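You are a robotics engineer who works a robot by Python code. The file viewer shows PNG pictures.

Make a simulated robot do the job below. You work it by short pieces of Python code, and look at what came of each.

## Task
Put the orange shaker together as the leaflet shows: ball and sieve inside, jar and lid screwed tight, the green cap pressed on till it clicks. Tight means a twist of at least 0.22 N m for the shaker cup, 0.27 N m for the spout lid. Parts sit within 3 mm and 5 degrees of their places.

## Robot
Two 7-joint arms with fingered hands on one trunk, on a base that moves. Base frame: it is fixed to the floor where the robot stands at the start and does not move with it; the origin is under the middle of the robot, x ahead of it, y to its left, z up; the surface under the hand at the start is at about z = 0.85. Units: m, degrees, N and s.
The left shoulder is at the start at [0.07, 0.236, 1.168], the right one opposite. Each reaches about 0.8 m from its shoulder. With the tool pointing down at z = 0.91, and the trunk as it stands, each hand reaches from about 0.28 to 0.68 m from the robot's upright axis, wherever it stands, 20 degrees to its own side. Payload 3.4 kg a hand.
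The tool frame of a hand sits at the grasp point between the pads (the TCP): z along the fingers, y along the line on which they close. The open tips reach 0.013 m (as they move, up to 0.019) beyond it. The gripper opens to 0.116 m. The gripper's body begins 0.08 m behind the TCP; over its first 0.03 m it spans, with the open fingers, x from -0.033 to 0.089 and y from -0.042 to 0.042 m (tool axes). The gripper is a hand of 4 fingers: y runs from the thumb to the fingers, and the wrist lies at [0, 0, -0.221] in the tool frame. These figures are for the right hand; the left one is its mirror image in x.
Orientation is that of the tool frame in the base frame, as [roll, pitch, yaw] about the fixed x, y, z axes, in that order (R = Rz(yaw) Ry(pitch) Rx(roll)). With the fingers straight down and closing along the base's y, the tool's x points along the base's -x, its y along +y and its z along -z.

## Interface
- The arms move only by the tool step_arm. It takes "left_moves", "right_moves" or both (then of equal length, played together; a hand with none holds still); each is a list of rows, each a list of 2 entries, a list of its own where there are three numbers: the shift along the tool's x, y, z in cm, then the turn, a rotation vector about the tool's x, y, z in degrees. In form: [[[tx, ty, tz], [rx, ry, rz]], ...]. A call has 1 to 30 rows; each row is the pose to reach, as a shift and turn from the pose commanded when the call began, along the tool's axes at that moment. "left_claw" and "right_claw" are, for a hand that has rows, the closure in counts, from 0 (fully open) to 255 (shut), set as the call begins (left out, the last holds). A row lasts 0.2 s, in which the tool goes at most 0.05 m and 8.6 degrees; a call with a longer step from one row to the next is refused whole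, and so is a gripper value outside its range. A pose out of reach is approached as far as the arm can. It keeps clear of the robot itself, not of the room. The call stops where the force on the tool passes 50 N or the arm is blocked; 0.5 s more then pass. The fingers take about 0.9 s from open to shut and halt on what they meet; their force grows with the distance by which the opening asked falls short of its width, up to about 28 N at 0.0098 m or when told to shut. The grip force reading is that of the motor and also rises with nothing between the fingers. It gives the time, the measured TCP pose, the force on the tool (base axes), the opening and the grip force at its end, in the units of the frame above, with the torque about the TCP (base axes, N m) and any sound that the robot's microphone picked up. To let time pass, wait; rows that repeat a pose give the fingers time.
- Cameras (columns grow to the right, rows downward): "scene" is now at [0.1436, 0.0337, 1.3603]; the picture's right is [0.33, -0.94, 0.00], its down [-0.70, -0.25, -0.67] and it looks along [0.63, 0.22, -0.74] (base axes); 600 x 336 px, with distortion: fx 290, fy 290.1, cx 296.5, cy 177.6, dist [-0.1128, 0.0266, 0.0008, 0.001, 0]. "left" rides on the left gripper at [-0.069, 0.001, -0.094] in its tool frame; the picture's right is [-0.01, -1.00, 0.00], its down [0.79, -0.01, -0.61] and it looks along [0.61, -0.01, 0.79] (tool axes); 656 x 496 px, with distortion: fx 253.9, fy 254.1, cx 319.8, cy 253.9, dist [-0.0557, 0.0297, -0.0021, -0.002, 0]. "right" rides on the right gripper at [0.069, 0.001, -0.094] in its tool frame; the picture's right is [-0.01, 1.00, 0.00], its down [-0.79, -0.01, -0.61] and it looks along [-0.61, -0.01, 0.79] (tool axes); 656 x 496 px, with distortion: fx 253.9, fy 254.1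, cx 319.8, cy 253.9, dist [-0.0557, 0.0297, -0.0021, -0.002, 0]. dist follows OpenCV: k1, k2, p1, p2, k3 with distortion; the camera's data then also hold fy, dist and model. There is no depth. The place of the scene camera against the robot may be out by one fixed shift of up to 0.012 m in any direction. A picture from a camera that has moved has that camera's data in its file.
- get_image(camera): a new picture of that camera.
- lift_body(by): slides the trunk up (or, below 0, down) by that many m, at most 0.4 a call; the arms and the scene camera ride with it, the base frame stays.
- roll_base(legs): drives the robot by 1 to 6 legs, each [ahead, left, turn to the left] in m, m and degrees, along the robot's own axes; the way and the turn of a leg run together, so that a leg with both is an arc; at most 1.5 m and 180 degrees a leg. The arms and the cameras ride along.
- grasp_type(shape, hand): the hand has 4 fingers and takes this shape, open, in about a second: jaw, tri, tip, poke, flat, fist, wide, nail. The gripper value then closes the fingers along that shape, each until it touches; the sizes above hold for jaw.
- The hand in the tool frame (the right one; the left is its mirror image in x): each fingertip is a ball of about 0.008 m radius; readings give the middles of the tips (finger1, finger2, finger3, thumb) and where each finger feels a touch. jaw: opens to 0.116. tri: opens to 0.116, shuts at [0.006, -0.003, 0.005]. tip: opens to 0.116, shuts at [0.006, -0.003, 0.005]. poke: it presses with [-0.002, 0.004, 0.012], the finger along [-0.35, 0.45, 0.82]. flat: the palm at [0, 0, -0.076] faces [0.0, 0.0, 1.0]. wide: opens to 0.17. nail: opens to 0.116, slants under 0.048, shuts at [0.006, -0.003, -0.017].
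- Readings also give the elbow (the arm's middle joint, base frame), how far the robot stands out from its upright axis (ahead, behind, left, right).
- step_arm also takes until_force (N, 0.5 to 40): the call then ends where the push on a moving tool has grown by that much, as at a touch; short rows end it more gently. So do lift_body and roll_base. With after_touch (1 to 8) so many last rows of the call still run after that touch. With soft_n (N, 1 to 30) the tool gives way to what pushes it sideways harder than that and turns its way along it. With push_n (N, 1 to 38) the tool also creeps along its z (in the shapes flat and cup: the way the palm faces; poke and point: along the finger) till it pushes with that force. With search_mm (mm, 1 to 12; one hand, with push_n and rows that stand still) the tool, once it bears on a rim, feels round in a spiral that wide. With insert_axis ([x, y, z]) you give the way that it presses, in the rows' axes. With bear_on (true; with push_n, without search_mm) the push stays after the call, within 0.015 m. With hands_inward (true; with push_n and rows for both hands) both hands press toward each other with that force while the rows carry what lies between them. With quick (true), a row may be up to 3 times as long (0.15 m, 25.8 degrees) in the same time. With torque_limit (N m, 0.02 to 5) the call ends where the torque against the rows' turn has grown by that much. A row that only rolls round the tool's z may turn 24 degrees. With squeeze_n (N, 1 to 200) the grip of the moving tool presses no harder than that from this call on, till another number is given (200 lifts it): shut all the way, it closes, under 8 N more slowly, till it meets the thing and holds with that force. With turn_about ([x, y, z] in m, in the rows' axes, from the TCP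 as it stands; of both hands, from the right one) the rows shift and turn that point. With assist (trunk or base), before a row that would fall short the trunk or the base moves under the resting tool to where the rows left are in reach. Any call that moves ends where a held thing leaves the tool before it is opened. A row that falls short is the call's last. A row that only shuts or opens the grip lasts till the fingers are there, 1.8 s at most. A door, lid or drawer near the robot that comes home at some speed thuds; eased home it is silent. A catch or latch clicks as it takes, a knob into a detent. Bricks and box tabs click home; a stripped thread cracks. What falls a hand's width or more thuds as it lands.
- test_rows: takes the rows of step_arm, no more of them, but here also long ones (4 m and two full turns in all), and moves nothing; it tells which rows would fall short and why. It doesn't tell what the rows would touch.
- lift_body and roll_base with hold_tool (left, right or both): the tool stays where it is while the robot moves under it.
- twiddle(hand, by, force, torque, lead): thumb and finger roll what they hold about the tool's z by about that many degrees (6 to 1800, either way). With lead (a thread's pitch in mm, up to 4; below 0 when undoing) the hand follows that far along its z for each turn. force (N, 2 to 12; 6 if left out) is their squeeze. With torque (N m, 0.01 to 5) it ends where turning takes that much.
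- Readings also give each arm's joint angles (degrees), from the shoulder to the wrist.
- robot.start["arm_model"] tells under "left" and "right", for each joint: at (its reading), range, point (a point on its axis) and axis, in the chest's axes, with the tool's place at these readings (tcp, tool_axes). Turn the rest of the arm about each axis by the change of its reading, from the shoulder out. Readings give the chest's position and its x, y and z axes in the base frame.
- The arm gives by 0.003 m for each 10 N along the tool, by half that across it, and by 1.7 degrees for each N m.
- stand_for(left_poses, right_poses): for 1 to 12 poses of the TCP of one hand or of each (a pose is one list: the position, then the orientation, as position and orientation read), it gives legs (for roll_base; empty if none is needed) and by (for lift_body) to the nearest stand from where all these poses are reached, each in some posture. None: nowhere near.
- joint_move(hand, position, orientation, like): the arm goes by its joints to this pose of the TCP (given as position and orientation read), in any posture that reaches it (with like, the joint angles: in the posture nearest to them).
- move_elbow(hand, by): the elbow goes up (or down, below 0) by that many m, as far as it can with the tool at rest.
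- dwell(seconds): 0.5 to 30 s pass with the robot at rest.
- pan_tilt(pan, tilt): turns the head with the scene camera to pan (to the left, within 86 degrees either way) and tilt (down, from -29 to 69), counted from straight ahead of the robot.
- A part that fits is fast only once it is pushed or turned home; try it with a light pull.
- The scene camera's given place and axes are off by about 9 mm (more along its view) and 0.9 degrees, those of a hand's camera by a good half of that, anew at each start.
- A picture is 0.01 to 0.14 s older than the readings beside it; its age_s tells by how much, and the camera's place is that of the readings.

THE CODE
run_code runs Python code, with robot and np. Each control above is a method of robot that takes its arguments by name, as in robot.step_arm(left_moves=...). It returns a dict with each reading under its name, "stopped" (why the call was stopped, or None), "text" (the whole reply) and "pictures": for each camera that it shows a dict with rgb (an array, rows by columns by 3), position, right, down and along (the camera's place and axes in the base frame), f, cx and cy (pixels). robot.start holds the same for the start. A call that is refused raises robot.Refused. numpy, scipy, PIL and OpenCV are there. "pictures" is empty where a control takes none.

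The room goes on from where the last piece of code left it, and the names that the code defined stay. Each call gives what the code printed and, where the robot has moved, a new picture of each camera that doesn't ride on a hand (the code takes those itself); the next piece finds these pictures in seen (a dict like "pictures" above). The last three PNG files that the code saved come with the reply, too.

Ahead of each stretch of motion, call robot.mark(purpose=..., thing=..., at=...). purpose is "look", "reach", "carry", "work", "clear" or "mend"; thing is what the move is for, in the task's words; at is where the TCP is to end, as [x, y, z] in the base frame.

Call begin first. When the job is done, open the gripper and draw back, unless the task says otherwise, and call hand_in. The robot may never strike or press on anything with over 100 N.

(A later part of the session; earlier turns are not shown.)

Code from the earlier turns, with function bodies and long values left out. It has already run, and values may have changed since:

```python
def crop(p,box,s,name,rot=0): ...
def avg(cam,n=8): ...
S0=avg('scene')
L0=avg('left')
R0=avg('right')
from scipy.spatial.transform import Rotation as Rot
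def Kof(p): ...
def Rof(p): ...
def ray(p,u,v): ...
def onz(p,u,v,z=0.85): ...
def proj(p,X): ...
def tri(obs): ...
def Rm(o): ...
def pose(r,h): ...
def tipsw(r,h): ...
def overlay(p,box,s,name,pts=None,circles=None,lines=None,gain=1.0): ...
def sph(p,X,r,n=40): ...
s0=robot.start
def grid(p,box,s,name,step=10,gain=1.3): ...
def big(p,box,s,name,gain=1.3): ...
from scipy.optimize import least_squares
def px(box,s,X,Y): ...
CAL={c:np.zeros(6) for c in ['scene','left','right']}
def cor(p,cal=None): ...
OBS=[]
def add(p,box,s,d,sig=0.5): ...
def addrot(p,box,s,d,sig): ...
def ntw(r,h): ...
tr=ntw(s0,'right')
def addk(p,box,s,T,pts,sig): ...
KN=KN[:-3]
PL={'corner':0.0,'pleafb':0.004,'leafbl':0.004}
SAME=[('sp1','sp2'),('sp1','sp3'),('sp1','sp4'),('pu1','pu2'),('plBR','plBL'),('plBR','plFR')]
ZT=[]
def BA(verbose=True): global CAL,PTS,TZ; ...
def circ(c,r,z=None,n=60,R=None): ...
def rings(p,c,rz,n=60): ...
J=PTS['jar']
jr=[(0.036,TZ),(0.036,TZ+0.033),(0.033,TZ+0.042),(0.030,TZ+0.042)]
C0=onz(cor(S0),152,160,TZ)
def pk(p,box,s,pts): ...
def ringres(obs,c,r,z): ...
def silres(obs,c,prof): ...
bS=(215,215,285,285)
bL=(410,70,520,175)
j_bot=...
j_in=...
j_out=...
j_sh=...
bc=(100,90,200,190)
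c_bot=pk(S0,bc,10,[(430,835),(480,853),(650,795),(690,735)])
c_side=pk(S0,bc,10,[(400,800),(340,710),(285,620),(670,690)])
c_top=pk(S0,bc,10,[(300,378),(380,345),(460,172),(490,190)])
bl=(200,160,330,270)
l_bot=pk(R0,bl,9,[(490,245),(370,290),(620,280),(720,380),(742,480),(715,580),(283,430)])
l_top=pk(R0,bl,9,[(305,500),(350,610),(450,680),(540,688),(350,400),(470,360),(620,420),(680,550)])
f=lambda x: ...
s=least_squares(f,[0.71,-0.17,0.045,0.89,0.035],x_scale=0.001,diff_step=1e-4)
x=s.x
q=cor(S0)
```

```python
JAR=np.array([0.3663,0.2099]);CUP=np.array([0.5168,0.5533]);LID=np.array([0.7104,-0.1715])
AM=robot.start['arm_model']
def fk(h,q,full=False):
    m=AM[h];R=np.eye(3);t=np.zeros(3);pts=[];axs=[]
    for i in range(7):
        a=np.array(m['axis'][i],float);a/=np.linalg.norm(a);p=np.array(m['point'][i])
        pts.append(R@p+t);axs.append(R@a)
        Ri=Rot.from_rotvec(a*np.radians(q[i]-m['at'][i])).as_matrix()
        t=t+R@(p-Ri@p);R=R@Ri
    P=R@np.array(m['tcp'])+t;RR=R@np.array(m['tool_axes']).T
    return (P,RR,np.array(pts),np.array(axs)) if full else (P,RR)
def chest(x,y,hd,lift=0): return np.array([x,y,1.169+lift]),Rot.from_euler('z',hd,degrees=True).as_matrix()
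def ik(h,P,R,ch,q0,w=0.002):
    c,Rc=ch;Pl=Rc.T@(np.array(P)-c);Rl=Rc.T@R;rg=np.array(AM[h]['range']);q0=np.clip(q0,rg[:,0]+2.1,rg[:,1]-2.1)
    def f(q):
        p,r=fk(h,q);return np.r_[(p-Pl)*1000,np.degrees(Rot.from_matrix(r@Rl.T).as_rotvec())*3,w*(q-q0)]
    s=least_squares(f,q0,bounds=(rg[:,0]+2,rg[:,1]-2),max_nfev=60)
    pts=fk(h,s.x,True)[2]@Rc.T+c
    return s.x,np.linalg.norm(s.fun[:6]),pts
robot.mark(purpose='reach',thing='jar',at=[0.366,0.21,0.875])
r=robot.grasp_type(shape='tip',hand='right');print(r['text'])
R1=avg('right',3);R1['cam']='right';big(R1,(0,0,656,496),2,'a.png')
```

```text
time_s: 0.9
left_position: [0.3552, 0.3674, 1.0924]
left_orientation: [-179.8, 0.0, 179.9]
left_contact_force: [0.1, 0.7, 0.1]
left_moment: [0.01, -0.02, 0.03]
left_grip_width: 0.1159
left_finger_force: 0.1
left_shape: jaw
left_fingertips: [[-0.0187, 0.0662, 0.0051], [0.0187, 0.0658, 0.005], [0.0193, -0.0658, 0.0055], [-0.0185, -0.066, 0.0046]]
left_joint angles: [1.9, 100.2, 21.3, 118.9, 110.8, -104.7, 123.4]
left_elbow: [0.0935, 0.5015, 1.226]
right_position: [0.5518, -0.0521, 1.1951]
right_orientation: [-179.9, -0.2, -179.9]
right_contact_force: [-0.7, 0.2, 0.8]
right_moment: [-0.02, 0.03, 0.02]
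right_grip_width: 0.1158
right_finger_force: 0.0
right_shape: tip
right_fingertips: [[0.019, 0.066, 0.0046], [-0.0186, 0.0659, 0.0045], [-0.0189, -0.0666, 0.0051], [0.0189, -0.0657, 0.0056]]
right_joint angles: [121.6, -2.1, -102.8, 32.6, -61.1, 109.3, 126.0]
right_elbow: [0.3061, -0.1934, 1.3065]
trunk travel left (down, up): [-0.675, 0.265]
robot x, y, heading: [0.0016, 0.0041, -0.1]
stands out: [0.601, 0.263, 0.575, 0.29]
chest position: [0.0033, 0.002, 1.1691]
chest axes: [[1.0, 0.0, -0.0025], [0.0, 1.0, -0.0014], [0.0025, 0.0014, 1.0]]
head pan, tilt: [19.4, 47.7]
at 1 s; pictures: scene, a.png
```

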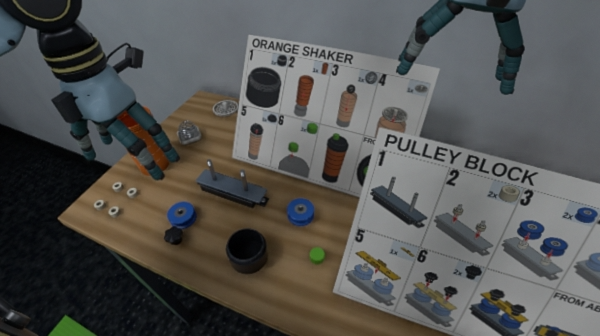

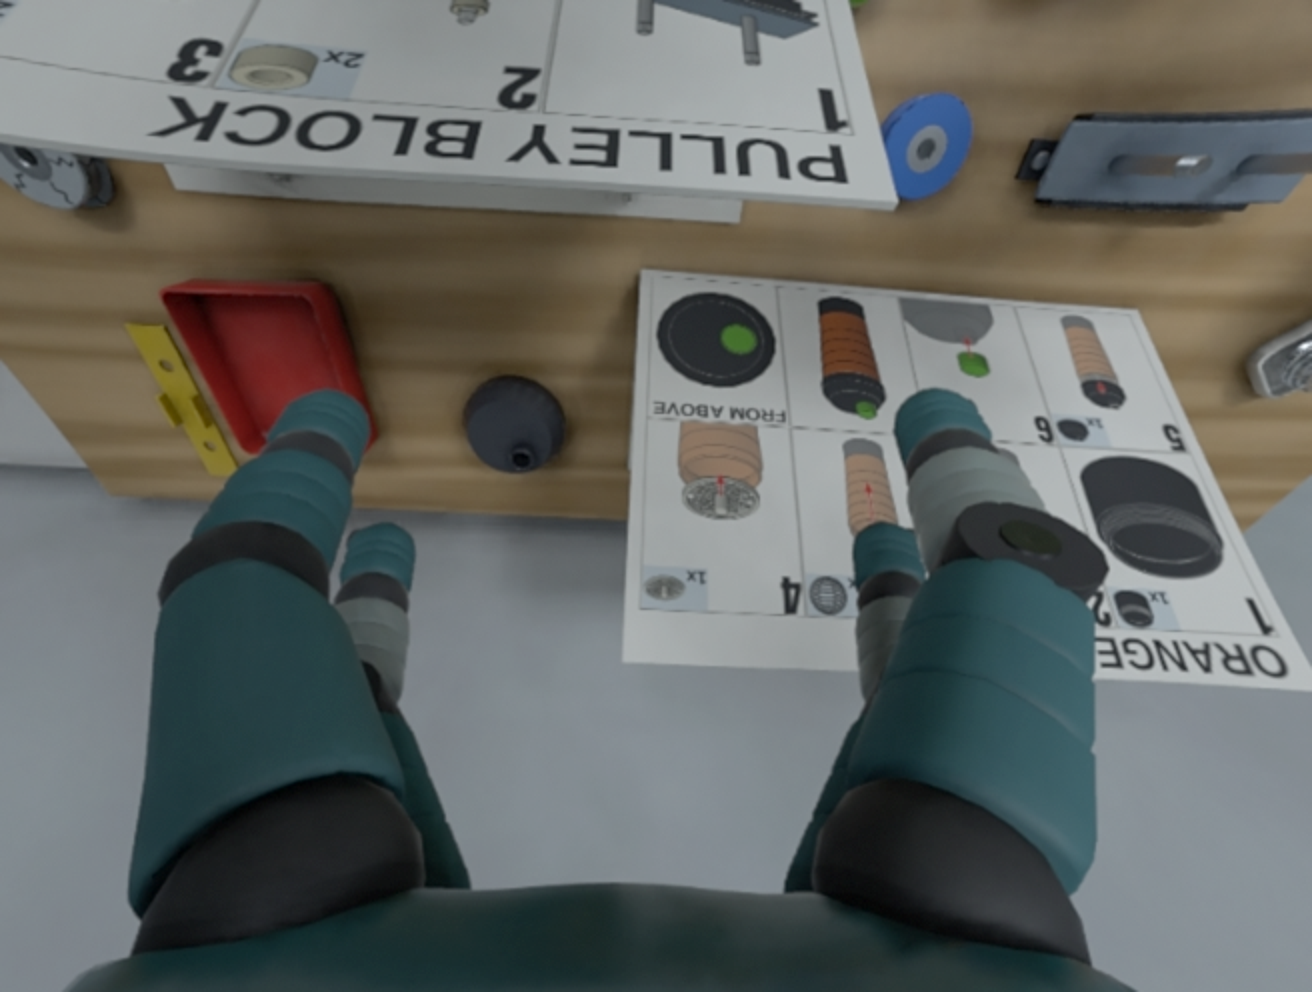

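```python
LAST=r
def down(yaw,tilt=0,tdir=0):
    R=Rm([180,0,yaw])
    if tilt: # fingers lean toward heading tdir
        ax=np.array([np.sin(np.radians(tdir)),-np.cos(np.radians(tdir)),0]); R=Rot.from_rotvec(ax*np.radians(tilt)).as_matrix()@R
    return R
def side(psi,al,xup):
    c,s=np.cos(np.radians(psi)),np.sin(np.radians(psi));ca,sa=np.cos(np.radians(al)),np.sin(np.radians(al))
    z=np.array([c*ca,s*ca,-sa]);x=np.array([c*sa,s*sa,ca])*(1 if xup else -1);return np.c_[x,np.cross(z,x),z]
CMD={h:pose(s0,h) for h in('left','right')}
def rel(h,poses):
    p0,R0_=CMD[h];return [[list(map(float,100*R0_.T@(np.array(p)-p0))),list(map(float,np.degrees(Rot.from_matrix(R0_.T@R).as_rotvec())))] for p,R in poses]
ch=chest(0.003,0.002,0)
qL=np.array(s0['left_joint angles']);qR=np.array(s0['right_joint angles'])
for P,R in [([*CUP,1.07],down(180)),([*CUP,0.98],down(180)),([*JAR,1.05],down(180)),([*JAR,1.02],down(180))]:
    q,e,pts=ik('left',P,R,ch,qL);print(np.round(q),round(e,2),pts[3])
for psi in(30,45,60):
  for al in (20,35):
    for up in (0,1):
        q0=qR.copy(); q0[:]=[20,30,-40,90,-40,20,100-180*up]
        q,e,pts=ik('right',[*JAR,0.885],side(psi,al,up),ch,q0);print(psi,al,up,np.round(q),round(e,2),pts[3],pts[5])
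t=robot.test_rows(left_moves=rel('left',[([*CUP,1.07],down(180)),([*CUP,0.98],down(180)),([*CUP,1.07],down(180)),([*JAR,1.06],down(180)),([*JAR,1.02],down(180))]));print(t['text'],t.keys())
for psi,al,up in[(45,25,0),(60,25,0),(30,30,0)]:
    t=robot.test_rows(right_moves=rel('right',[([0.35,-0.05,1.18],down(180)),([0.32,0.1,0.95],side(psi,al,up)),([*JAR,0.885],side(psi,al,up))]));print(t['text'])
```

```text
[-50. 136.  19.  41. 138. -88.  68.] 0.0 [0.2428 0.4202 1.2792]
[-55. 133.  15.  49. 141. -75.  69.] 0.0 [0.244  0.4299 1.2587]
[-24. 130.  38. 126. 124. -75. 143.] 0.0 [0.1688 0.4335 1.3341]
[-28. 130.  37. 128. 120. -71. 145.] 0.0 [0.1789 0.4352 1.3255]
30 20 0 [ 18.  -3. -83. 100. -41. -66. -27.] 0.0 [ 0.1605 -0.194   0.9126] [0.1861 0.1059 0.9607]
30 20 1 [ -34.  -21.  -45.   95. -135.   -6. -170.] 47.36 [-0.0497 -0.1186  0.9508] [0.1731 0.0815 0.8943]
30 35 0 [ 24.  -7. -79. 101. -21. -78. -36.] 0.0 [ 0.1851 -0.1726  0.9272] [0.2092 0.1192 1.0119]
30 35 1 [ -34.  -21.  -39.  106. -162.   21. -139.] 81.29 [-0.0491 -0.1205  0.9495] [0.2102 0.0368 0.9192]
45 20 0 [ 23.   6. -81. 106. -26. -52. -36.] 0.01 [ 0.1842 -0.2371  0.9187] [0.2192 0.0628 0.9607]
45 20 1 [ -30.  -21.  -40.  105. -162.   26. -143.] 24.99 [-0.033  -0.1203  0.9416] [0.2257 0.0404 0.9307]
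45 35 0 [ 55.   2. -96. 106.   5. -68. -21.] 0.01 [ 0.2934 -0.2181  1.0093] [0.238  0.0816 1.0119]
45 35 1 [  89.   -9. -118.  106. -162.   61.   14.] 0.0 [ 0.3366 -0.1696  1.1535] [0.2381 0.0817 1.012 ]
60 20 0 [  55.   13. -101.  107.  -14.  -41.  -15.] 0.0 [ 0.2911 -0.2699  1.0088] [0.2623 0.0297 0.9607]
60 20 1 [ -22.  -21.  -38.  107. -162.   45. -141.] 1.6 [-0.0008 -0.1209  0.9293] [0.2632 0.0284 0.959 ]
60 35 0 [  69.    7. -103.  107. -162.   49.  155.] 3.07 [ 0.3254 -0.2428  1.0668] [0.2784 0.0539 1.0154]
60 35 1 [  69.    7. -103.  107. -162.   49.  -25.] 3.03 [ 0.3254 -0.2427  1.0669] [0.2785 0.054  1.0155]
every row is in reach
left fingertips at the last pose, as now bent (base frame): [[0.384, 0.275, 1.015], [0.346, 0.275, 1.015], [0.346, 0.143, 1.015], [0.384, 0.143, 1.015]] dict_keys(['stopped', 'text', 'every row is in reach', 'left fingertips at the last pose, as now bent (base frame)', 'pictures'])
right hand would fall short: row 2, 3 (row 2: joint 1, 7 at its end (1 is at the shoulder); short by 0.14 m and 39.0 degrees; another posture of the arm reaches the last pose; with assist the robot looks for a place from which the rows are in reach)
right fingertips at the last pose, as now bent (base frame): [[0.316, 0.254, 0.867], [0.328, 0.266, 0.901], [0.421, 0.172, 0.901], [0.409, 0.161, 0.867]]
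right hand would fall short: row 2, 3 (row 2: joint 1, 7 at its end (1 is at the shoulder); short by 0.127 m and 39.0 degrees; another posture of the arm reaches the last pose; with assist the robot looks for a place from which the rows are in reach)
right fingertips at the last pose, as now bent (base frame): [[0.307, 0.24, 0.867], [0.314, 0.254, 0.901], [0.429, 0.188, 0.901], [0.421, 0.174, 0.867]]
right hand would fall short: row 2, 3 (row 2: joint 1, 7 at its end (1 is at the shoulder); short by 0.144 m and 35.0 degrees; another posture of the arm reaches the last pose; with assist the robot looks for a place from which the rows are in reach)
right fingertips at the last pose, as now bent (base frame): [[0.328, 0.265, 0.867], [0.344, 0.274, 0.9], [0.41, 0.16, 0.9], [0.394, 0.15, 0.867]]
at 1 s; pictures: scene
```

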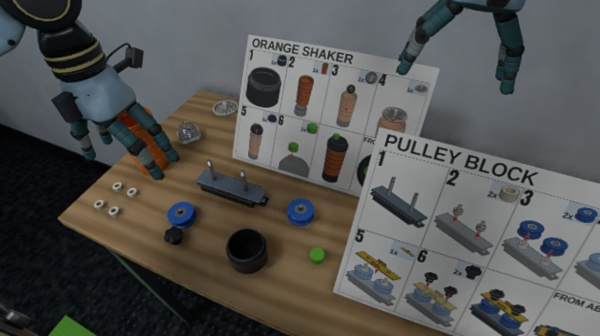

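```python
from scipy.spatial.transform import Slerp
from scipy.interpolate import CubicSpline
def path(h,wps,v=0.035,w=7.0,start=None,blend=0.35,nmin=3,n=None):
    """smooth rows through waypoints (corners rounded), eased; v m/row, w deg/row peak"""
    P=[np.array((start or CMD[h])[0],float)]+[np.array(p,float) for p,_ in wps];Rs=[(start or CMD[h])[1]]+[R for _,R in wps]
    L=[max(np.linalg.norm(P[i+1]-P[i])/v,np.degrees(Rot.from_matrix(Rs[i].T@Rs[i+1]).magnitude())/w,1e-3) for i in range(len(wps))]
    s=np.r_[0,np.cumsum(L)];sl=Slerp(s,Rot.from_matrix(Rs));P=np.array(P)
    N=n or max(nmin,int(np.ceil(s[-1]+2)))
    a=min(2.0,N/2.);t=np.arange(1,N+1.)
    u=np.where(t<a,t*t/(2*a),np.where(t>N-a,(N-a)-(N-t)**2/(2*a),t-a/2))/(N-a)*s[-1]
    out=[]
    for ui in u:
        hw=min(blend*min(L)*1.0,ui,s[-1]-ui) if len(wps)>1 else 0
        us=np.clip(ui+np.linspace(-hw,hw,9),0,s[-1])
        out.append((np.array([np.interp(us,s,P[:,k]).mean() for k in range(3)]),sl(us).mean().as_matrix()))
    return out
def trow(h,poses):
    t=robot.test_rows(**{h+'_moves':rel(h,poses)});return t['text'].split('\n')[0]
for dx,dy in[(0,0.2),(-0.05,0.2),(0,0.14)]:
  j=JAR-[dx,dy]
  for psi,al,up in[(45,25,0),(60,25,0),(60,35,0),(45,20,1),(60,20,1)]:
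    Rj=side(psi,al,up);pj=np.array([*j,0.885]);pre=pj-Rj[:,2]*0.09+[0,0,0.02]
    mid=Slerp([0,1],Rot.from_matrix([down(180),Rj]))(0.4).as_matrix()
    print(dx,dy,psi,al,up,trow('right',[([0.40,-0.06,1.17],mid),(pre,Rj),(pj,Rj)]))
```

```text
0 0.2 45 25 0 right hand would fall short: row 2, 3 (row 2: joint 4 at its end (1 is at the shoulder); short by 0.171 m and 32.0 degrees; another posture of the arm reaches the last pose; with assist the robot looks for a place from which the rows are in reach)
0 0.2 60 25 0 right hand would fall short: row 2, 3 (row 2: joint 4 at its end (1 is at the shoulder); short by 0.158 m and 35.0 degrees; another posture of the arm reaches the last pose; with assist the robot looks for a place from which the rows are in reach)
0 0.2 60 35 0 right hand would fall short: row 2, 3 (row 2: joint 4 at its end (1 is at the shoulder); short by 0.125 m and 27.0 degrees; another posture of the arm reaches the last pose; with assist the robot looks for a place from which the rows are in reach)
0 0.2 45 20 1 right hand would fall short: row 2, 3 (row 2: joint 3, 7 at its end (1 is at the shoulder); short by 0.227 m and 77.0 degrees; another posture of the arm reaches the last pose; with assist the robot looks for a place from which the rows are in reach)
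0 0.2 60 20 1 right hand would fall short: row 2, 3 (row 2: joint 3, 7 at its end (1 is at the shoulder); short by 0.19 m and 61.0 degrees; another posture of the arm reaches the last pose; with assist the robot looks for a place from which the rows are in reach)
-0.05 0.2 45 25 0 right hand would fall short: row 2, 3 (row 2: joint 4 at its end (1 is at the shoulder); short by 0.149 m and 30.0 degrees; another posture of the arm reaches the last pose; with assist the robot looks for a place from which the rows are in reach)
-0.05 0.2 60 25 0 right hand would fall short: row 2, 3 (row 2: joint 4 at its end (1 is at the shoulder); short by 0.132 m and 30.0 degrees; another posture of the arm reaches the last pose; with assist the robot looks for a place from which the rows are in reach)
-0.05 0.2 60 35 0 right hand would fall short: row 2 (row 2: joint 4 at its end (1 is at the shoulder); short by 0.084 m and 19.0 degrees; another posture of the arm reaches the last pose; with assist the robot looks for a place from which the rows are in reach)
-0.05 0.2 45 20 1 right hand would fall short: row 2, 3 (row 2: joint 3, 7 at its end (1 is at the shoulder); short by 0.213 m and 76.0 degrees; another posture of the arm reaches the last pose; with assist the robot looks for a place from which the rows are in reach)
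-0.05 0.2 60 20 1 right hand would fall short: row 2, 3 (row 2: joint 3, 7 at its end (1 is at the shoulder); short by 0.174 m and 58.0 degrees; another posture of the arm reaches the last pose; with assist the robot looks for a place from which the rows are in reach)
0 0.14 45 25 0 right hand would fall short: row 2, 3 (row 2: joint 4 at its end (1 is at the shoulder); short by 0.169 m and 31.0 degrees; another posture of the arm reaches the last pose; with assist the robot looks for a place from which the rows are in reach)
0 0.14 60 25 0 right hand would fall short: row 2, 3 (row 2: joint 4 at its end (1 is at the shoulder); short by 0.153 m and 33.0 degrees; another posture of the arm reaches the last pose; with assist the robot looks for a place from which the rows are in reach)
0 0.14 60 35 0 right hand would fall short: row 2, 3 (row 2: joint 4 at its end (1 is at the shoulder); short by 0.115 m and 24.0 degrees; another posture of the arm reaches the last pose; with assist the robot looks for a place from which the rows are in reach)
0 0.14 45 20 1 right hand would fall short: row 2, 3 (row 2: joint 3, 7 at its end (1 is at the shoulder); short by 0.232 m and 76.0 degrees; another posture of the arm reaches the last pose; with assist the robot looks for a place from which the rows are in reach)
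0 0.14 60 20 1 right hand would fall short: row 2 (row 2: joint 3, 7 at its end (1 is at the shoulder); short by 0.185 m and 58.0 degrees; another posture of the arm reaches the last pose; with assist the robot looks for a place from which the rows are in reach)
at 1 s; pictures: scene
```

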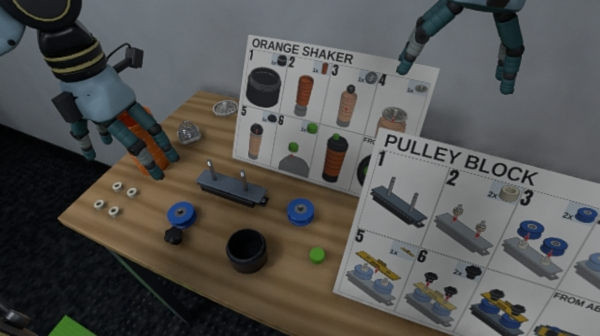

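```python
def wr(W,R): return (np.array(W)+R[:,2]*0.221,R)
def mix(Ra,Rb,t): return Slerp([0,1],Rot.from_matrix([Ra,Rb]))(t).as_matrix()
for dx,dy,dz in[(0,0.2,0.1),(-0.04,0.2,0.1),(0,0.14,0.1),(-0.04,0.2,0.0),(0,0,0.1)]:
  j=JAR-[dx,dy]
  for psi,al,up in[(40,30,0),(60,30,0),(45,20,1),(60,20,1)]:
    Rj=side(psi,al,up);pj=np.array([*j,0.885-dz]);pre=pj-Rj[:,2]*0.03+[0,0,0.06]
    mid=mix(down(180),Rj,0.5)
    W=pre-Rj[:,2]*0.221
    print(dx,dy,dz,psi,al,up,trow('right',[wr([0.38,W[1],1.28],mid),(pre,Rj),(pj,Rj)])[:150])
```

```text
0 0.2 0.1 40 30 0 right hand would fall short: row 2, 3 (row 2: joint 4, 7 at its end (1 is at the shoulder); short by 0.124 m and 16.0 degrees; another posture of the 
0 0.2 0.1 60 30 0 every row is in reach
0 0.2 0.1 45 20 1 right hand would fall short: row 2 (row 2: joint 3, 7 at its end (1 is at the shoulder); short by 0.24 m and 65.0 degrees; another posture of the arm 
0 0.2 0.1 60 20 1 right hand would fall short: row 2 (row 2: joint 3, 7 at its end (1 is at the shoulder); short by 0.237 m and 61.0 degrees; another posture of the arm
-0.04 0.2 0.1 40 30 0 right hand would fall short: row 2, 3 (row 2: joint 5 at its end (1 is at the shoulder); short by 0.072 m and 10.0 degrees; another posture of the arm
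-0.04 0.2 0.1 60 30 0 every row is in reach
-0.04 0.2 0.1 45 20 1 right hand would fall short: row 2 (row 2: joint 3, 7 at its end (1 is at the shoulder); short by 0.23 m and 64.0 degrees; another posture of the arm 
-0.04 0.2 0.1 60 20 1 right hand would fall short: row 2 (row 2: joint 3, 7 at its end (1 is at the shoulder); short by 0.236 m and 61.0 degrees; another posture of the arm
0 0.14 0.1 40 30 0 right hand would fall short: row 2, 3 (row 2: joint 5, 7 at its end (1 is at the shoulder); short by 0.081 m and 11.0 degrees; another posture of the 
0 0.14 0.1 60 30 0 every row is in reach
0 0.14 0.1 45 20 1 every row is in reach
0 0.14 0.1 60 20 1 every row is in reach
-0.04 0.2 0.0 40 30 0 right hand would fall short: row 2, 3 (row 2: joint 4, 7 at its end (1 is at the shoulder); short by 0.058 m and 12.0 degrees; another posture of the 
-0.04 0.2 0.0 60 30 0 every row is in reach
-0.04 0.2 0.0 45 20 1 right hand would fall short: row 2 (row 2: joint 3, 7 at its end (1 is at the shoulder); short by 0.142 m and 64.0 degrees; another posture of the arm
-0.04 0.2 0.0 60 20 1 right hand would fall short: row 2 (row 2: joint 3, 7 at its end (1 is at the shoulder); short by 0.148 m and 61.0 degrees; another posture of the arm
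0 0 0.1 40 30 0 right hand would fall short: row 2, 3 (row 2: joint 5, 7 at its end (1 is at the shoulder); short by 0.07 m and 10.0 degrees; another posture of the a
0 0 0.1 60 30 0 right hand would fall short: row 2, 3 (row 2: joint 5 at its end (1 is at the shoulder); short by 0.051 m and 8.0 degrees; another posture of the arm 
0 0 0.1 45 20 1 every row is in reach
0 0 0.1 60 20 1 every row is in reach
at 1 s; pictures: scene
```

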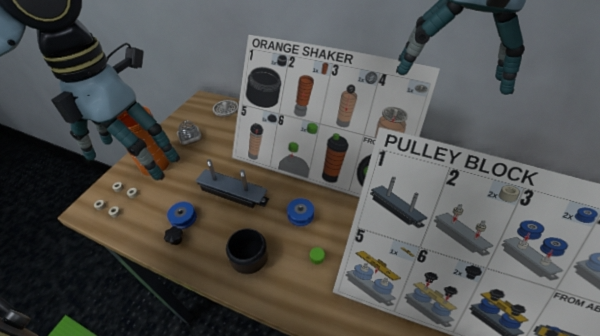

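```python
def short(r,hs=('left','right')):
    print('t',r['time_s'],'stopped:',r['stopped'],'| base',r['robot x, y, heading'],'chest z',r['chest position'][2])
    for h in hs:
        print(h,r[h+'_position'],r[h+'_orientation'],'F',r[h+'_contact_force'],'M',r[h+'_moment'],'w',r[h+'_grip_width'],'gf',r[h+'_finger_force'],'q',r[h+'_joint angles'],'elb',r[h+'_elbow'])
        print('   tips',r[h+'_fingertips'])
    known=('time_s','trunk travel','robot x','stands out','chest','head pan')+tuple(h+'_'+k for h in('left','right') for k in('position','orientation','contact_force','moment','grip_width','finger_force','shape','fingertips','joint','elbow'))
    for l in r['text'].split('\n'):
        if not l.startswith(known): print('  >',l)
def sync(r,hs=('left','right')):
    global LAST; LAST=r
    for h in hs: CMD[h]=pose(r,h)
def snap(c,n=6):
    p=avg(c,n);p['cam']=c;return p
robot.mark(purpose='reach',thing='shaker cup',at=[0.517,0.553,0.98])
r=robot.lift_body(by=0.10);short(r)
r=robot.roll_base(legs=[[0,0.14,0]]);short(r);sync(r)
S2=snap('scene');L2=snap('left');R2=snap('right');r2=r
def show(p,name,s=2,gain=1.3,names=None):
    q=cor(p);H,W=p['rgb'].shape[:2]
    P=np.array([X for n,X in PTS.items() if (X-q['position'])@q['along']>0.05]);overlay(p,(0,0,W,H),s,name,pts=[uv for uv in proj(q,P) if abs(uv).max()<1e4],gain=gain)
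show(S2,'a.png',2.5);show(L2,'b.png');show(R2,'c.png')
```

```text
t 2.8 stopped: None | base [0.0016, 0.0041, -0.1] chest z 1.2689
left [0.356, 0.3676, 1.1917] [-179.8, 0.0, 179.9] F [-0.5, 0.0, -0.4] M [0.03, 0.01, 0.02] w 0.1159 gf 0.1 q [1.7, 100.2, 21.4, 119.0, 110.7, -104.6, 123.5] elb [0.0975, 0.5023, 1.3273]
   tips [[-0.0187, 0.0662, 0.0051], [0.0187, 0.0658, 0.005], [0.0193, -0.0658, 0.0055], [-0.0185, -0.066, 0.0046]]
right [0.5514, -0.0503, 1.2951] [-179.9, -0.2, -179.9] F [0.2, -0.1, -0.4] M [-0.01, -0.01, -0.01] w 0.1158 gf 0.1 q [121.6, -1.9, -102.6, 32.8, -61.3, 109.3, 126.2] elb [0.3045, -0.1987, 1.407]
   tips [[0.019, 0.066, 0.0046], [-0.0186, 0.0659, 0.0045], [-0.0189, -0.0666, 0.0051], [0.0189, -0.0657, 0.0056]]
t 4.7 stopped: None | base [0.0005, 0.1394, 0.1] chest z 1.2685
left [0.3546, 0.5087, 1.1911] [-179.6, -0.1, 180.0] F [-0.4, -0.2, 0.5] M [-0.06, -0.02, -0.02] w 0.1159 gf 0.1 q [1.7, 100.2, 21.4, 118.9, 110.8, -104.6, 123.4] elb [0.095, 0.6445, 1.3295]
   tips [[-0.0187, 0.0662, 0.0051], [0.0187, 0.0658, 0.005], [0.0193, -0.0658, 0.0055], [-0.0185, -0.066, 0.0046]]
right [0.5517, 0.092, 1.2953] [-179.8, -0.2, -179.9] F [0.3, 0.0, 0.4] M [-0.01, 0.0, -0.02] w 0.1158 gf 0.0 q [121.6, -2.0, -102.6, 32.7, -61.3, 109.3, 126.1] elb [0.303, -0.0568, 1.4064]
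   tips [[0.019, 0.066, 0.0046], [-0.0186, 0.0659, 0.0045], [-0.0189, -0.0666, 0.0051], [0.0189, -0.0657, 0.0056]]
at 5 s; pictures: scene, a.png, b.png, c.png
```

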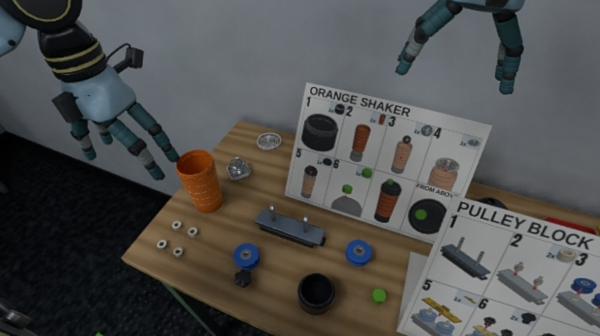

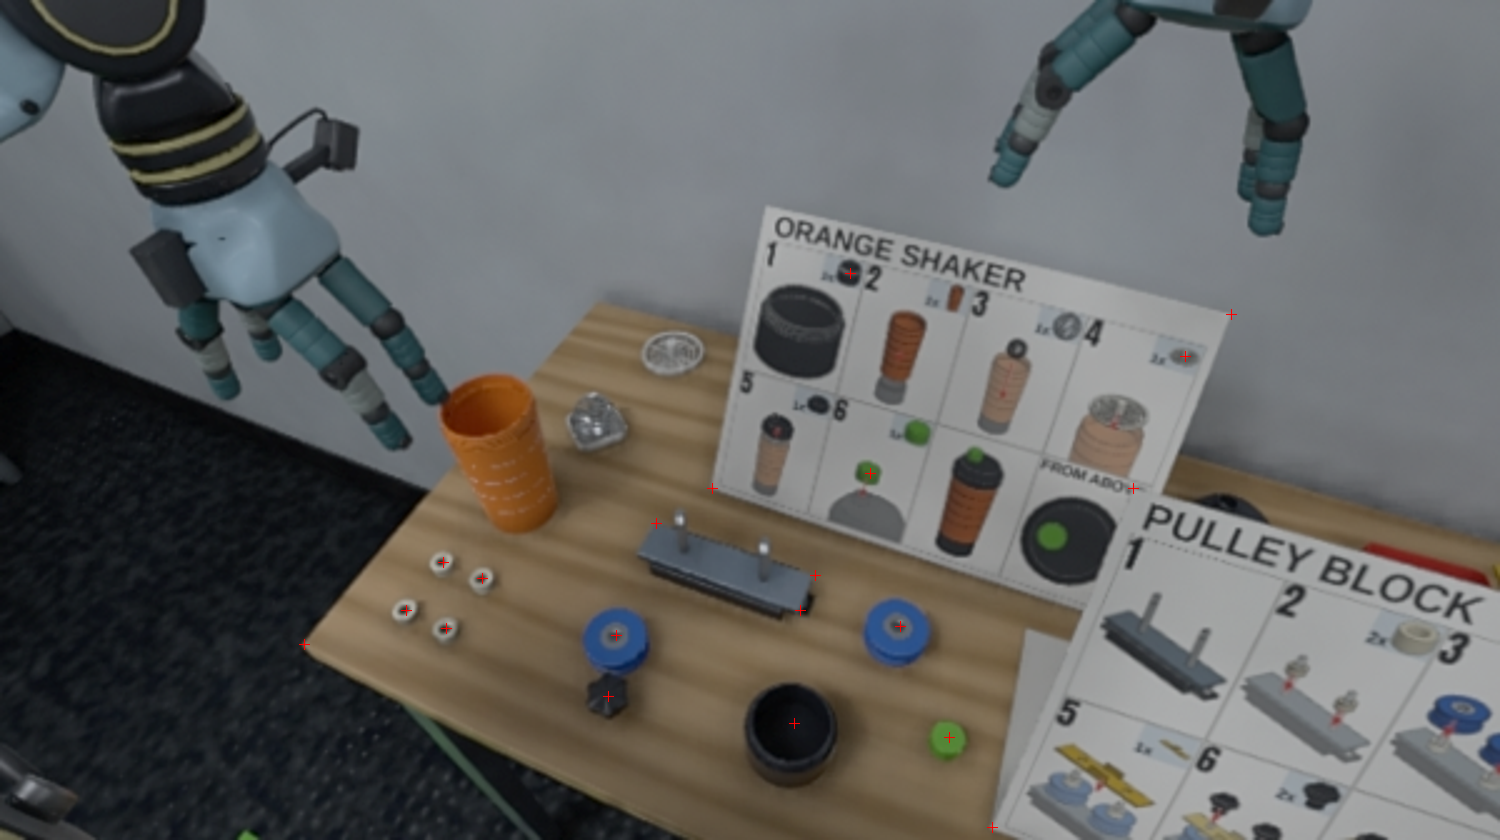

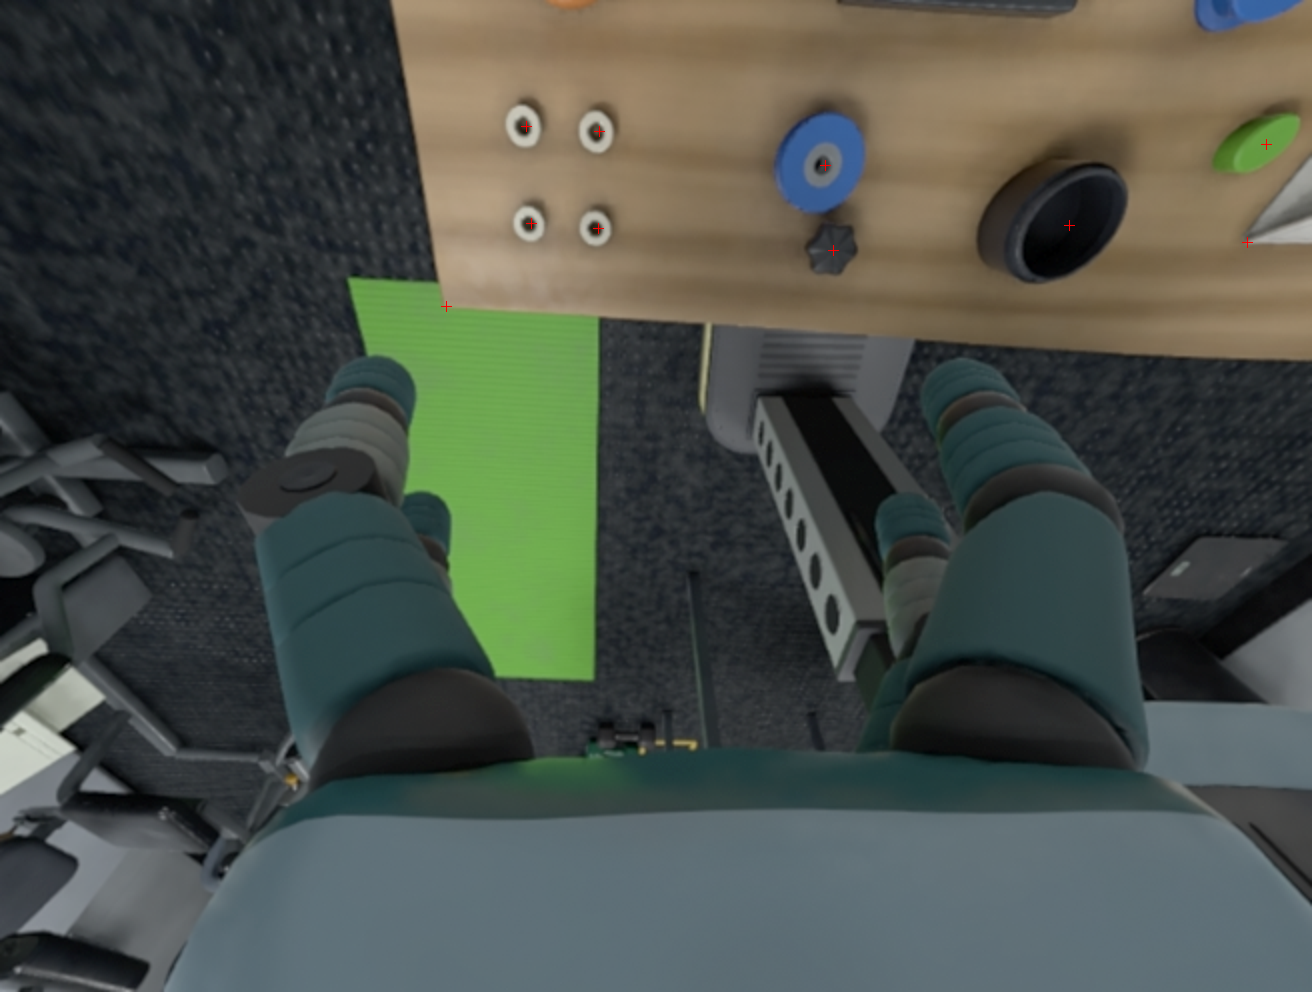

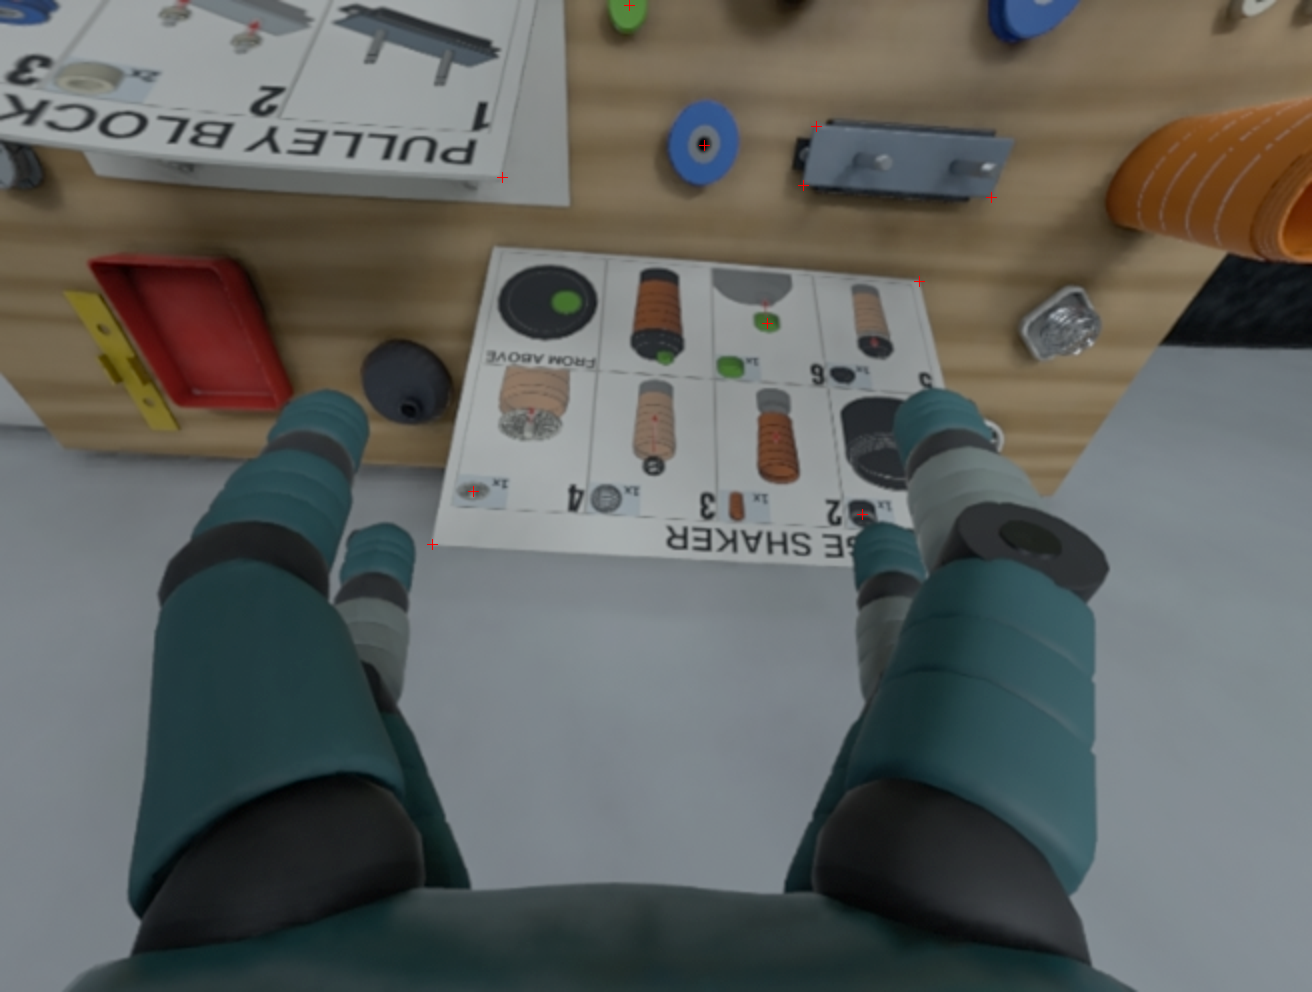

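```python
big(S2,(110,110,410,336),5,'a.png');big(S2,(165,135,265,225),12,'b.png');big(R2,(330,30,656,260),4.5,'c.png')
```

```text
at 5 s; pictures: a.png, b.png, c.png
```

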